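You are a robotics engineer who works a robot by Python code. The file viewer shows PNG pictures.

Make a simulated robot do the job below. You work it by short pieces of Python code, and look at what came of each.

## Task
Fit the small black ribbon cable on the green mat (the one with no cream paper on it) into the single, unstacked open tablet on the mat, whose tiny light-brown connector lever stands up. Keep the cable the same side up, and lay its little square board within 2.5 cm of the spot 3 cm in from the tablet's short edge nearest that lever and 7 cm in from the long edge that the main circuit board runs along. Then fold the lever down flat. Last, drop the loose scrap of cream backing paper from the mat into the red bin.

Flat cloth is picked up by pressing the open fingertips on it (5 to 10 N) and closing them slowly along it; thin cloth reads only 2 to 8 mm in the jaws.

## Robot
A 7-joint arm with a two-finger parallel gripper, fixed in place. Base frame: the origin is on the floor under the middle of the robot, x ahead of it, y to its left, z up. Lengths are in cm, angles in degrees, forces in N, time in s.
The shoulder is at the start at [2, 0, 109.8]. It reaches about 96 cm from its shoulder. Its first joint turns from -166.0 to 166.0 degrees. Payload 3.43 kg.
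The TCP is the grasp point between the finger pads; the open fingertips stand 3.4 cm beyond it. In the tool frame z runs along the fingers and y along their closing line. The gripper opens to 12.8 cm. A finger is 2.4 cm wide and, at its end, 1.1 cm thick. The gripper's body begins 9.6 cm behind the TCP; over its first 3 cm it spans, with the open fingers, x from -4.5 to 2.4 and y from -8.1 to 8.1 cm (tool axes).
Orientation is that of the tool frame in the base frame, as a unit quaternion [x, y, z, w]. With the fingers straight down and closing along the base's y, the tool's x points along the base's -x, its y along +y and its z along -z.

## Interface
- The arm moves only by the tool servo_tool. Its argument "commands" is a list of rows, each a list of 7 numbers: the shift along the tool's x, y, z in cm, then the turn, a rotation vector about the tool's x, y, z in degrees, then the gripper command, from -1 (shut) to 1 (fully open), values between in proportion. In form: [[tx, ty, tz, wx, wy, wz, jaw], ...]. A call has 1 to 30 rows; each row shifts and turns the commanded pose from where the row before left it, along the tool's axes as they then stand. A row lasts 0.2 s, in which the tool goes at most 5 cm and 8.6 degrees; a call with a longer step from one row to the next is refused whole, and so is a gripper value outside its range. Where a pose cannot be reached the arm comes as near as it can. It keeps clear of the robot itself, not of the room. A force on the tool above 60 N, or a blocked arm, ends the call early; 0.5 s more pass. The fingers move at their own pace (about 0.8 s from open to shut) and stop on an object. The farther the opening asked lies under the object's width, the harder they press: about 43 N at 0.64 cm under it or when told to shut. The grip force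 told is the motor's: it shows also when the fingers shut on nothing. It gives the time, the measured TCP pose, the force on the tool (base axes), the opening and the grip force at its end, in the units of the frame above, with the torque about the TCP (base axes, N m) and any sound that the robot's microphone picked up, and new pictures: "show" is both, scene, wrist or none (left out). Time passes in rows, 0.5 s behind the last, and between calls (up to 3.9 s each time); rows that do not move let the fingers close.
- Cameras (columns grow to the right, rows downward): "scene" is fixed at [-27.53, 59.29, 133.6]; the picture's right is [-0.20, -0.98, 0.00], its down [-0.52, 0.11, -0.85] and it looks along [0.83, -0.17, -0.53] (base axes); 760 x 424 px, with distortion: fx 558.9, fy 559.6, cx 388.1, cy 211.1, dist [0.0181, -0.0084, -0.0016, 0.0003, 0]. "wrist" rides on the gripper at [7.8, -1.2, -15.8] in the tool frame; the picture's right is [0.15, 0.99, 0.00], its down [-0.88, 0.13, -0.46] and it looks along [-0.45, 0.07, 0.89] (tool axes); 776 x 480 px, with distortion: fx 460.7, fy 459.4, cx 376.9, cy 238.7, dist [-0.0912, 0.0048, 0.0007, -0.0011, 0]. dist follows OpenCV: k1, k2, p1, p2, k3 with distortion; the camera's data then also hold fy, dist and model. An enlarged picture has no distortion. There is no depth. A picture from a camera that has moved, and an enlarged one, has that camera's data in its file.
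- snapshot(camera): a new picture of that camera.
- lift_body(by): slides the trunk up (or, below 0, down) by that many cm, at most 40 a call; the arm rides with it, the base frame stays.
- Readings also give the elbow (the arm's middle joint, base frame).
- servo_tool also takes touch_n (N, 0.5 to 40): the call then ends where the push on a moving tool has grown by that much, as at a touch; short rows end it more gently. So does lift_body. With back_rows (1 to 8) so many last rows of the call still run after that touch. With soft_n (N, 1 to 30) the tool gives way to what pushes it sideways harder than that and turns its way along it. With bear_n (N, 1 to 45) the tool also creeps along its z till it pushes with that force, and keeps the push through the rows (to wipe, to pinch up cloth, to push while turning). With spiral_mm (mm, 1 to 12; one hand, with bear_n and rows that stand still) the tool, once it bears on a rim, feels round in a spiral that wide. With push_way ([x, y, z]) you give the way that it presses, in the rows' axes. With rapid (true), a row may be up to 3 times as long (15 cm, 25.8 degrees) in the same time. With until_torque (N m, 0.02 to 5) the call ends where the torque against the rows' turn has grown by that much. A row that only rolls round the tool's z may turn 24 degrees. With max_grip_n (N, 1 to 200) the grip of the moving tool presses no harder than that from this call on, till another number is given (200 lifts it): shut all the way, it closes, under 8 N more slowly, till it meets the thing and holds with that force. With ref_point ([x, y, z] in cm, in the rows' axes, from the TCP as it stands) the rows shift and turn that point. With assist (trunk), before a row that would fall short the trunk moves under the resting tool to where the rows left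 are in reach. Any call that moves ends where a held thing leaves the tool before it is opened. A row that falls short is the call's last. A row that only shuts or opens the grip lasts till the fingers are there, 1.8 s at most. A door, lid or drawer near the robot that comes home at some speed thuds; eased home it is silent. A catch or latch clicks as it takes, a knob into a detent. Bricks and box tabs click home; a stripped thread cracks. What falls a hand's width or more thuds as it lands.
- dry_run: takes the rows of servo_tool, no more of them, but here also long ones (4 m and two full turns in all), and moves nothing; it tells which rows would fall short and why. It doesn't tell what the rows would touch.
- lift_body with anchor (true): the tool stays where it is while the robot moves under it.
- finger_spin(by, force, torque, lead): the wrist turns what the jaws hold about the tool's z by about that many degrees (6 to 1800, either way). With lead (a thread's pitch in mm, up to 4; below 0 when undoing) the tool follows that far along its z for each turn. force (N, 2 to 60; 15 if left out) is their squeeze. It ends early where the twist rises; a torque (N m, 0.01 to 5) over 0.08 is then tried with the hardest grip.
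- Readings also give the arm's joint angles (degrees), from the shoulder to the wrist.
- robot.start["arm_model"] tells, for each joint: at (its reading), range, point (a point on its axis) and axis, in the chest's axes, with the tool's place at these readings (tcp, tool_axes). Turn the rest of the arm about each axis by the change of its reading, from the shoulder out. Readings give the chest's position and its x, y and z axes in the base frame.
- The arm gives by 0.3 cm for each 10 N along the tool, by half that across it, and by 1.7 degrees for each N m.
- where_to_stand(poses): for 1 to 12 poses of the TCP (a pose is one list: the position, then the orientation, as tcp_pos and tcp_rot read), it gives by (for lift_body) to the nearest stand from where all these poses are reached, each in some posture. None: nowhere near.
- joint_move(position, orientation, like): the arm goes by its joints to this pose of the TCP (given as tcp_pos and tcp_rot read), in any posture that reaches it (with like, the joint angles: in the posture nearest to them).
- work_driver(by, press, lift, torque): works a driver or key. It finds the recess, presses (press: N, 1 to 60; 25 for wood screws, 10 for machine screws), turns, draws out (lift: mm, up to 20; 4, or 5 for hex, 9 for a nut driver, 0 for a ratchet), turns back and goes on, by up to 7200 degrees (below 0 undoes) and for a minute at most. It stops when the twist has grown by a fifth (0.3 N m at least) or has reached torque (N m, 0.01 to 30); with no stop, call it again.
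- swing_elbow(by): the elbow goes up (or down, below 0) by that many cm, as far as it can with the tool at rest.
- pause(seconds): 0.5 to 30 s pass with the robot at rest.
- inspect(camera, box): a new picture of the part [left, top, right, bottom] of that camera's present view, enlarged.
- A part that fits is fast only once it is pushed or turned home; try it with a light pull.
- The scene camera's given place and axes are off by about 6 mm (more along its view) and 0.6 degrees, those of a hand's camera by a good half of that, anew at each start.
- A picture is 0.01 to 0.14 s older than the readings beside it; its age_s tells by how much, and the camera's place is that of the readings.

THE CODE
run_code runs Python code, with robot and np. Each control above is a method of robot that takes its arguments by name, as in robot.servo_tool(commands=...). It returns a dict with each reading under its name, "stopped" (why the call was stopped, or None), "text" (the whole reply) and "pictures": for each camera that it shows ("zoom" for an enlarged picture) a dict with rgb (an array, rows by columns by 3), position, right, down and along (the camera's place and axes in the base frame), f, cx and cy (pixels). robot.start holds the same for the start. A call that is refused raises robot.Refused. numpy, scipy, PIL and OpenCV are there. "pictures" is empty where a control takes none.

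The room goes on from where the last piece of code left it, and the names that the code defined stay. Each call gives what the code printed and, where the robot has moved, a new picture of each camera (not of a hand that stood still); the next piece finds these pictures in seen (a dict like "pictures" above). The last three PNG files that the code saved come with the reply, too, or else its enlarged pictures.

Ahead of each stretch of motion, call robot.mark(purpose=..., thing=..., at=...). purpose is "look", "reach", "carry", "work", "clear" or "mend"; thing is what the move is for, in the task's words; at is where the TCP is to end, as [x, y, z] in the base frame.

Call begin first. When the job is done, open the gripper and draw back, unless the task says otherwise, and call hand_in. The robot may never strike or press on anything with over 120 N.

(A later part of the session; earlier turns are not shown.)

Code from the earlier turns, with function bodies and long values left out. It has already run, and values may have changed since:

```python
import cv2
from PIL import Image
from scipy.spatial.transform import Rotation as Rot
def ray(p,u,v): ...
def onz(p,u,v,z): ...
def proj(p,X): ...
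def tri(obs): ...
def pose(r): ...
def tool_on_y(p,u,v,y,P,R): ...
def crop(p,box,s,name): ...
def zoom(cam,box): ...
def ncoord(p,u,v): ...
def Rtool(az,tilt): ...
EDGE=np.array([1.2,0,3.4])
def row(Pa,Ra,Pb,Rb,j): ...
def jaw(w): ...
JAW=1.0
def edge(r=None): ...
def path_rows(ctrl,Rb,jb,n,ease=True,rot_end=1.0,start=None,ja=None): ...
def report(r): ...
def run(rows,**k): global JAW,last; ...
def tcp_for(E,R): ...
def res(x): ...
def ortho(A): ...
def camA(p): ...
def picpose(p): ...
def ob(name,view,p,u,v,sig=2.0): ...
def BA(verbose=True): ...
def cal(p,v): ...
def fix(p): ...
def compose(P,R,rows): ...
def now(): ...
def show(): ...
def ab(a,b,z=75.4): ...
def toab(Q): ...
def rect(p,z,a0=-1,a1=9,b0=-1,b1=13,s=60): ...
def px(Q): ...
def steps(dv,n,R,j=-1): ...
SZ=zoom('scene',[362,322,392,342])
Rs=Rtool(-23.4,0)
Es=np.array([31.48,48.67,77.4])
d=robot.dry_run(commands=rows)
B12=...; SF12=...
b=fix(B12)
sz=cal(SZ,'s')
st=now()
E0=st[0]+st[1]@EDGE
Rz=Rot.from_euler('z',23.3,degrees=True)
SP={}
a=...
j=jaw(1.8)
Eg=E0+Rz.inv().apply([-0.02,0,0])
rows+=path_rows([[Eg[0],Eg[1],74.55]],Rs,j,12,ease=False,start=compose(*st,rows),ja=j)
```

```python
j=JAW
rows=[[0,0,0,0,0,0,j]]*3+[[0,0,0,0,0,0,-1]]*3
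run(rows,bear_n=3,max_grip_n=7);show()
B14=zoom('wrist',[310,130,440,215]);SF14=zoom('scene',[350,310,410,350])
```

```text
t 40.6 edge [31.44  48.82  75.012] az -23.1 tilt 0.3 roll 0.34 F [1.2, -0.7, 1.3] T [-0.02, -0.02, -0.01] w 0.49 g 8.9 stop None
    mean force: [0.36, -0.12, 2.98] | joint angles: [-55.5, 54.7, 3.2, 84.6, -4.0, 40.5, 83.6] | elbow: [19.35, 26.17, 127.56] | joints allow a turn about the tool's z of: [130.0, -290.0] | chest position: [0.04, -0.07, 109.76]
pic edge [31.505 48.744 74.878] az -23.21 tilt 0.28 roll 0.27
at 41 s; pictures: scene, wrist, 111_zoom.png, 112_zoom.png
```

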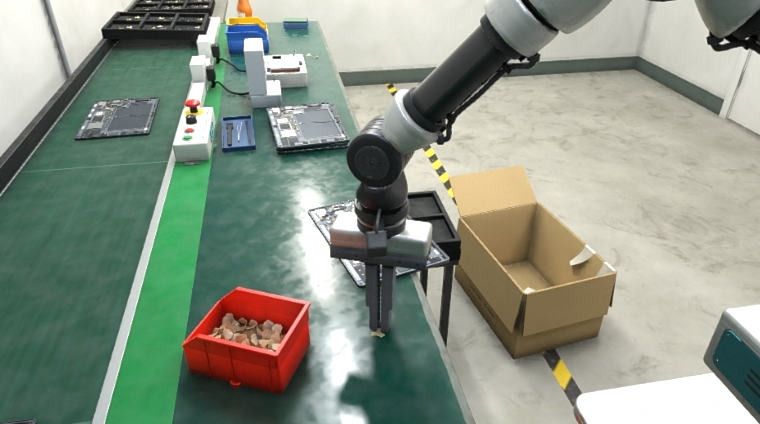

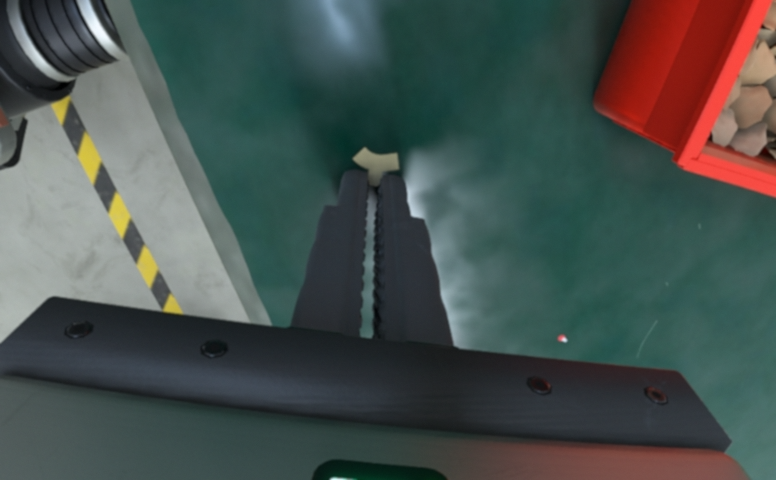

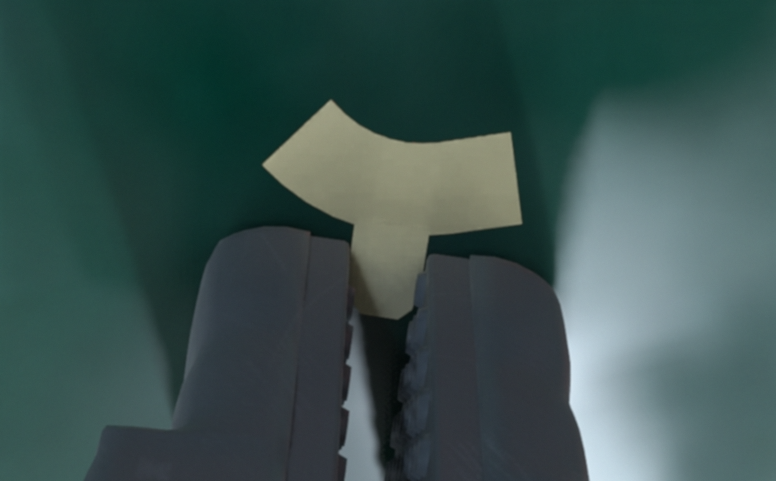

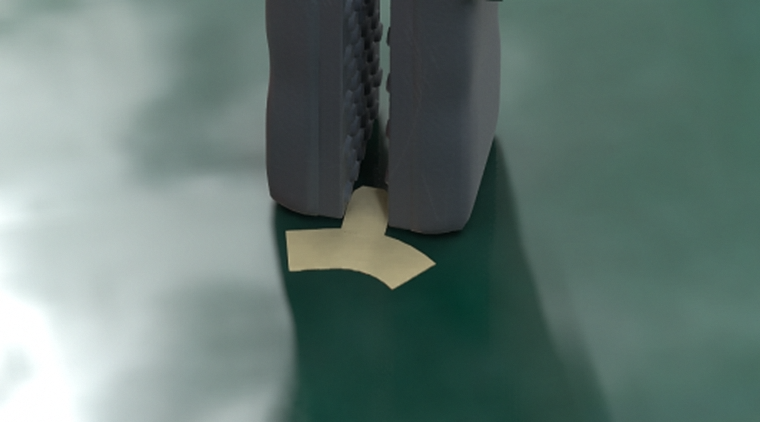

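```python
st=now();E0=st[0]+st[1]@EDGE;Eb=np.array([29.4,65.5,81.8])
Rb=Rot.from_rotvec(np.radians(12)*np.array([np.cos(np.radians(-23.4)),np.sin(np.radians(-23.4)),0])).as_matrix()@Rs
print(Rb[:,2])
rows=path_rows([E0+[0,0,14],Eb+[0,-1.5,10],Eb],Rb,-1,18,start=st)
for i in range(2,19,2):
    P,R=compose(*st,rows[:i]);print(P+R@EDGE)
d=robot.dry_run(commands=rows);print(d['text'])
if 'every row' in d['text'] and Rb[1,2]>0:
    robot.mark(purpose='carry',thing='scrap of cream backing paper',at=tcp_for(Eb,Rb))
    run(rows);show()
    SF15=zoom('scene',[170,265,330,400])
```

```text
[ 0.083  0.191 -0.978]
[31.501 48.769 75.839]
[31.457 49.094 78.389]
[31.289 50.32  81.891]
[30.925 53.009 85.344]
[30.387 57.056 87.476]
[29.836 61.372 87.307]
[29.499 64.263 85.076]
[29.407 65.309 82.741]
[29.4 65.5 81.8]
every row is in reach
t 44.6 edge [29.358 65.45  81.871] az -23.2 tilt 12.3 roll 12.25 F [-0.1, -0.1, 0.1] T [0.02, 0.01, 0.02] w 0.5 g 9.1 stop None
    joint angles: [-65.2, 60.4, 2.6, 60.4, -3.3, 47.2, 91.4] | elbow: [15.68, 30.3, 124.56] | joints allow a turn about the tool's z of: [100.0, -290.0] | chest position: [0.05, -0.06, 109.76]
pic edge [29.405 65.362 81.711] az -23.27 tilt 12.11 roll 12.11
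at 45 s; pictures: scene, wrist, 118_zoom.png
```

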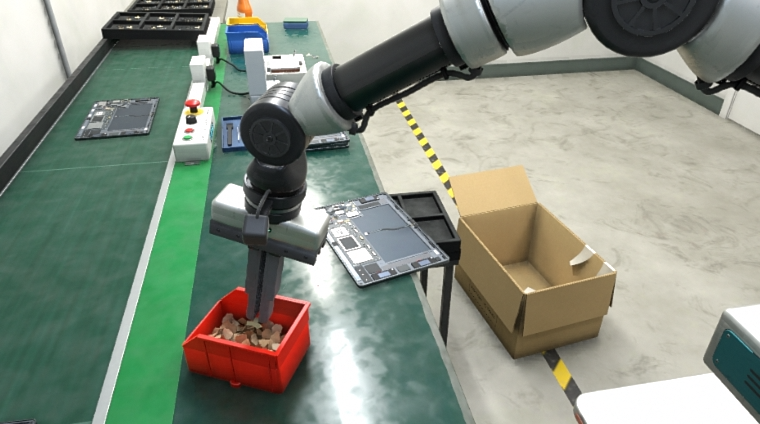

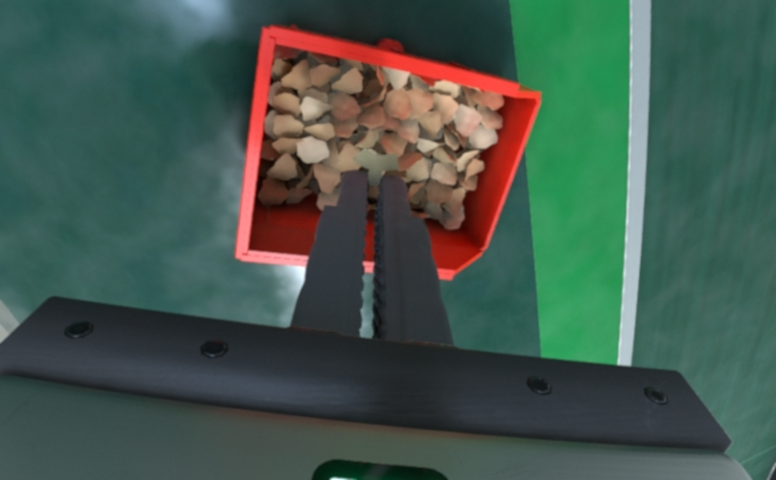

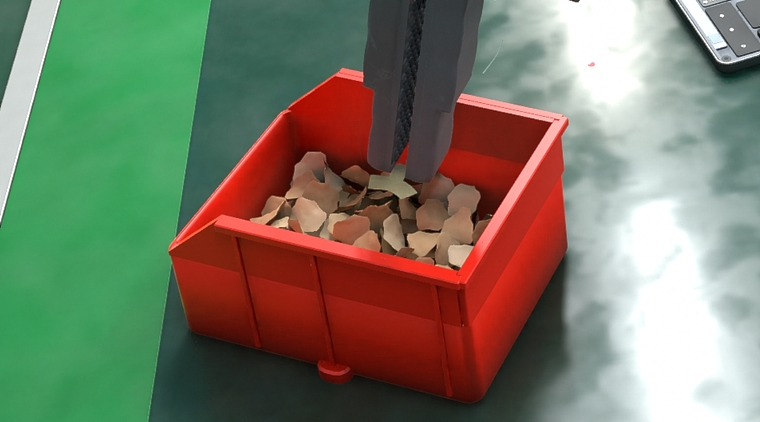

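```python
Bpre=zoom('wrist',[270,90,480,230])
P,R=now()
robot.mark(purpose='clear',thing='scrap of cream backing paper',at=tcp_for([28.5,61.5,96],R))
run([[0,0,0,0,0,0,jaw(3.0)]]*2)
B16=zoom('wrist',[270,90,480,230]);SF16=zoom('scene',[170,265,330,400])
```

```text
t 45.4 edge [29.368 65.45  81.871] az -23.2 tilt 12.3 roll 12.25 F [0.6, -0.1, 0.2] T [-0.02, -0.02, -0.02] w 2.97 g 0.0 stop None
    mean force: [0.13, -0.02, -0.01] | joint angles: [-65.2, 60.4, 2.6, 60.4, -3.3, 47.2, 91.5] | elbow: [15.68, 30.3, 124.56] | joints allow a turn about the tool's z of: [100.0, -290.0] | chest position: [0.05, -0.06, 109.76]
at 46 s; pictures: scene, wrist, 120_zoom.png, 123_zoom.png, 124_zoom.png
```

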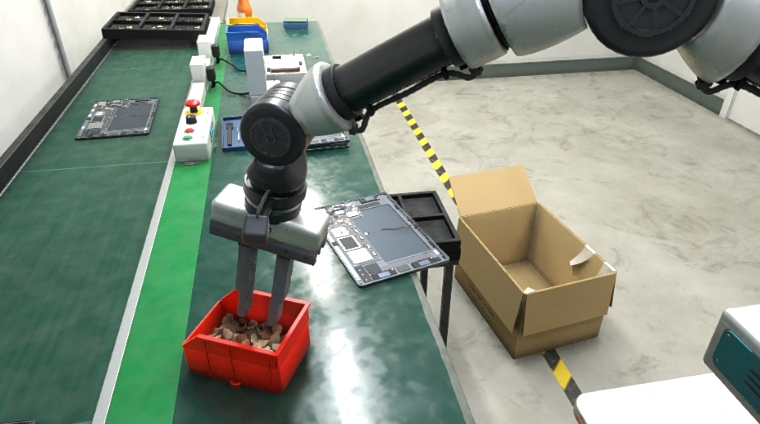

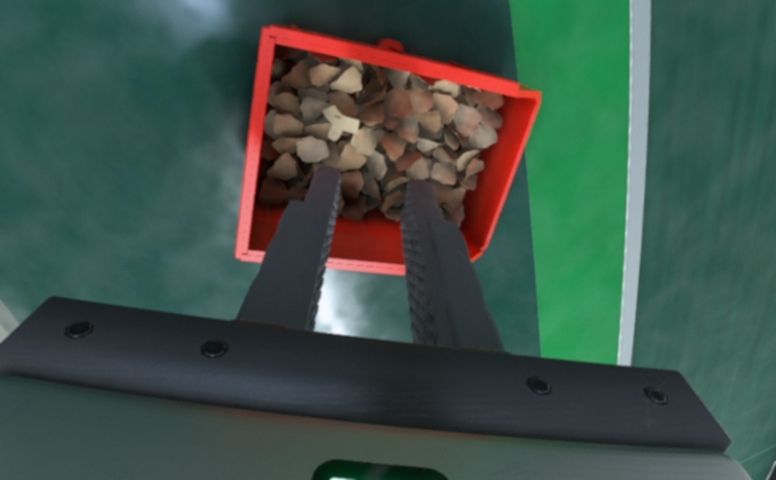

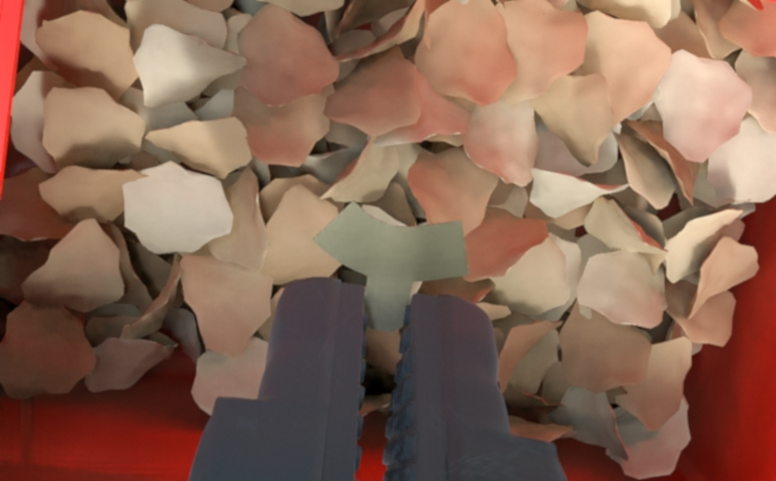

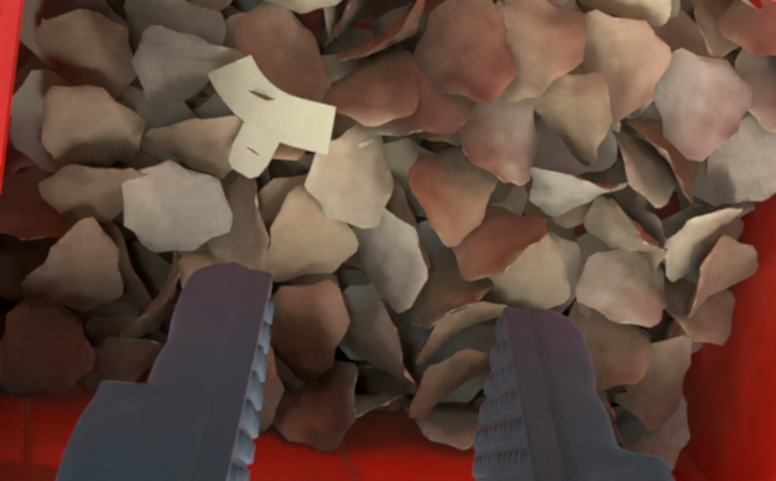

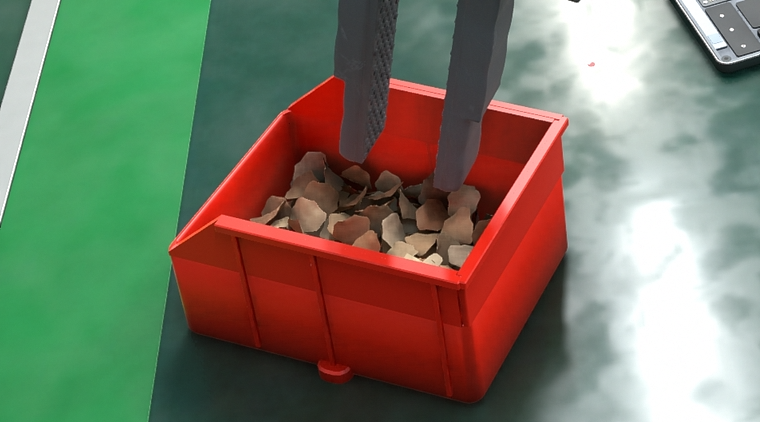

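```python
st=now();E0=st[0]+st[1]@EDGE;Ee=np.array([28.5,61.5,101.0])
rows=path_rows([E0+[0,-0.5,9],Ee],st[1],JAW,9,start=st)
for i,r in enumerate(rows):
    if i>=3: r[6]=float(min(1,JAW+(1-JAW)*(i-2)/5))
d=robot.dry_run(commands=rows);print(d['text'])
if 'every row' in d['text']:
    robot.mark(purpose='clear',thing='red bin',at=tcp_for(Ee,st[1]))
    run(rows)
    SF17=zoom('scene',[300,180,390,235]);B17=zoom('wrist',[250,20,460,160])
    im=rect(cal(SF17,'s'),75.45).copy()
    cv2.circle(im,px(ab(3,7)),150,(255,255,0),1);cv2.circle(im,px(ab(3,7)),4,(255,0,255),-1)
    Image.fromarray(im).save('a.png');Image.fromarray(SF17['rgb']).save('b.png');Image.fromarray(B17['rgb']).save('c.png')
```

```text
every row is in reach
t 48.5 edge [ 28.32   61.733 100.996] az -23.3 tilt 11.9 roll 11.93 F [-0.8, 0.0, -0.6] T [-0.02, -0.01, -0.02] w 12.78 g 0.0 stop None
    joint angles: [-64.1, 41.3, 2.9, 63.5, -2.0, 63.2, 90.1] | elbow: [13.46, 24.15, 134.24] | joints allow a turn about the tool's z of: [90.0, -290.0] | chest position: [0.05, -0.06, 109.76]
at 48 s; pictures: scene, wrist, a.png, b.png, c.png
```

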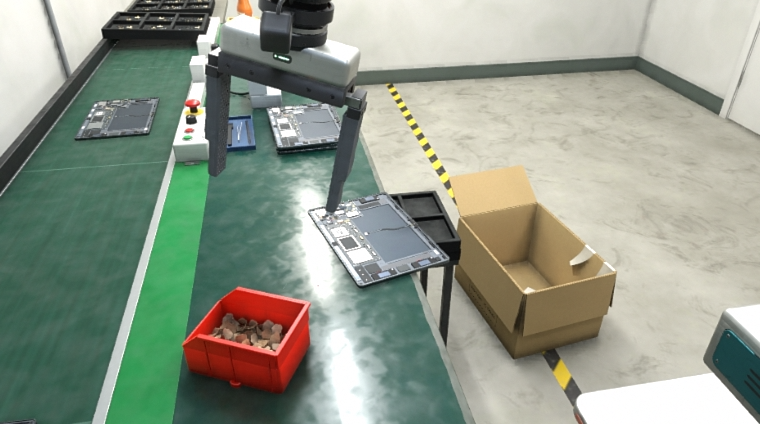

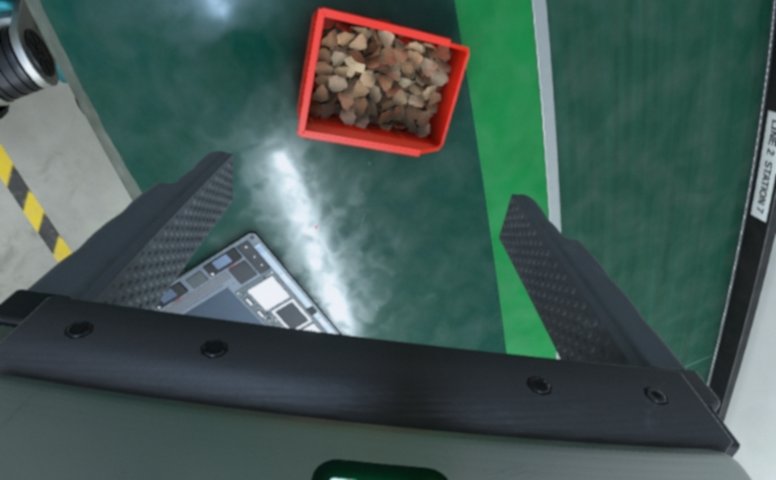

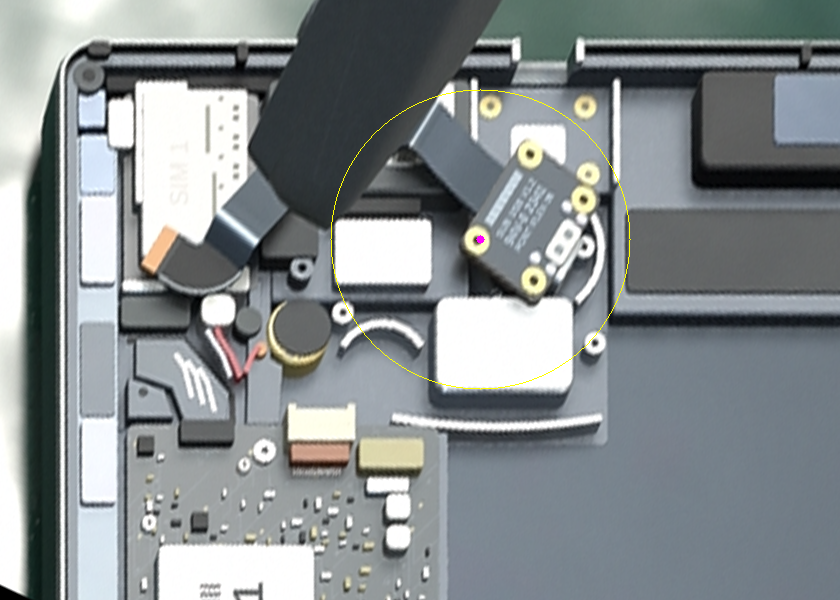

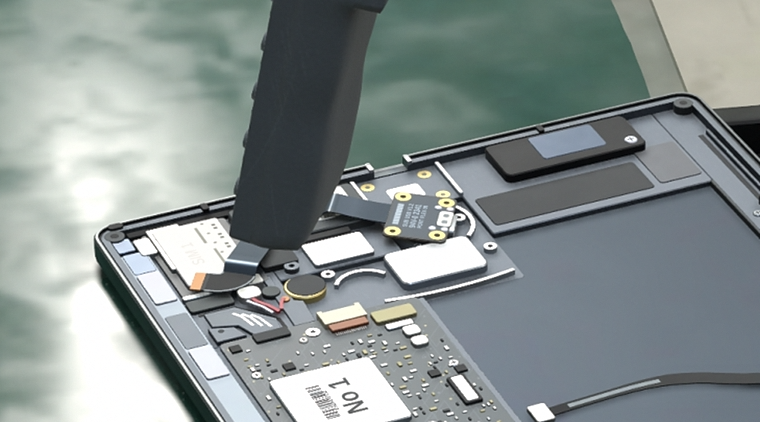

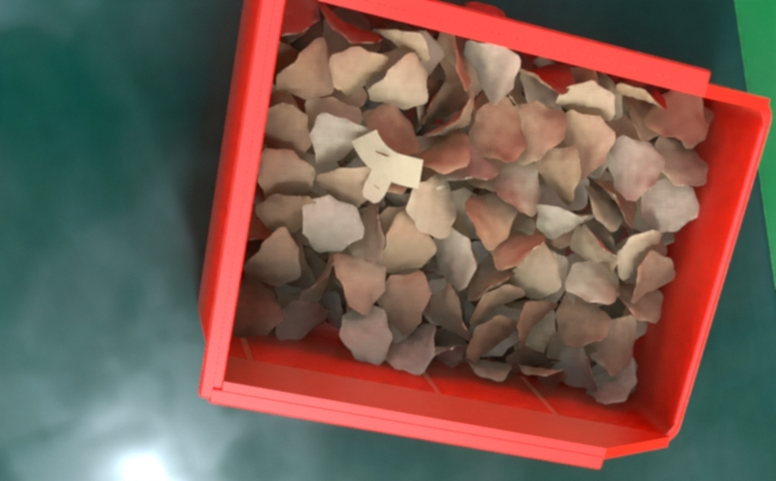

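Request:
hand_in()

```text
Handed in.
```

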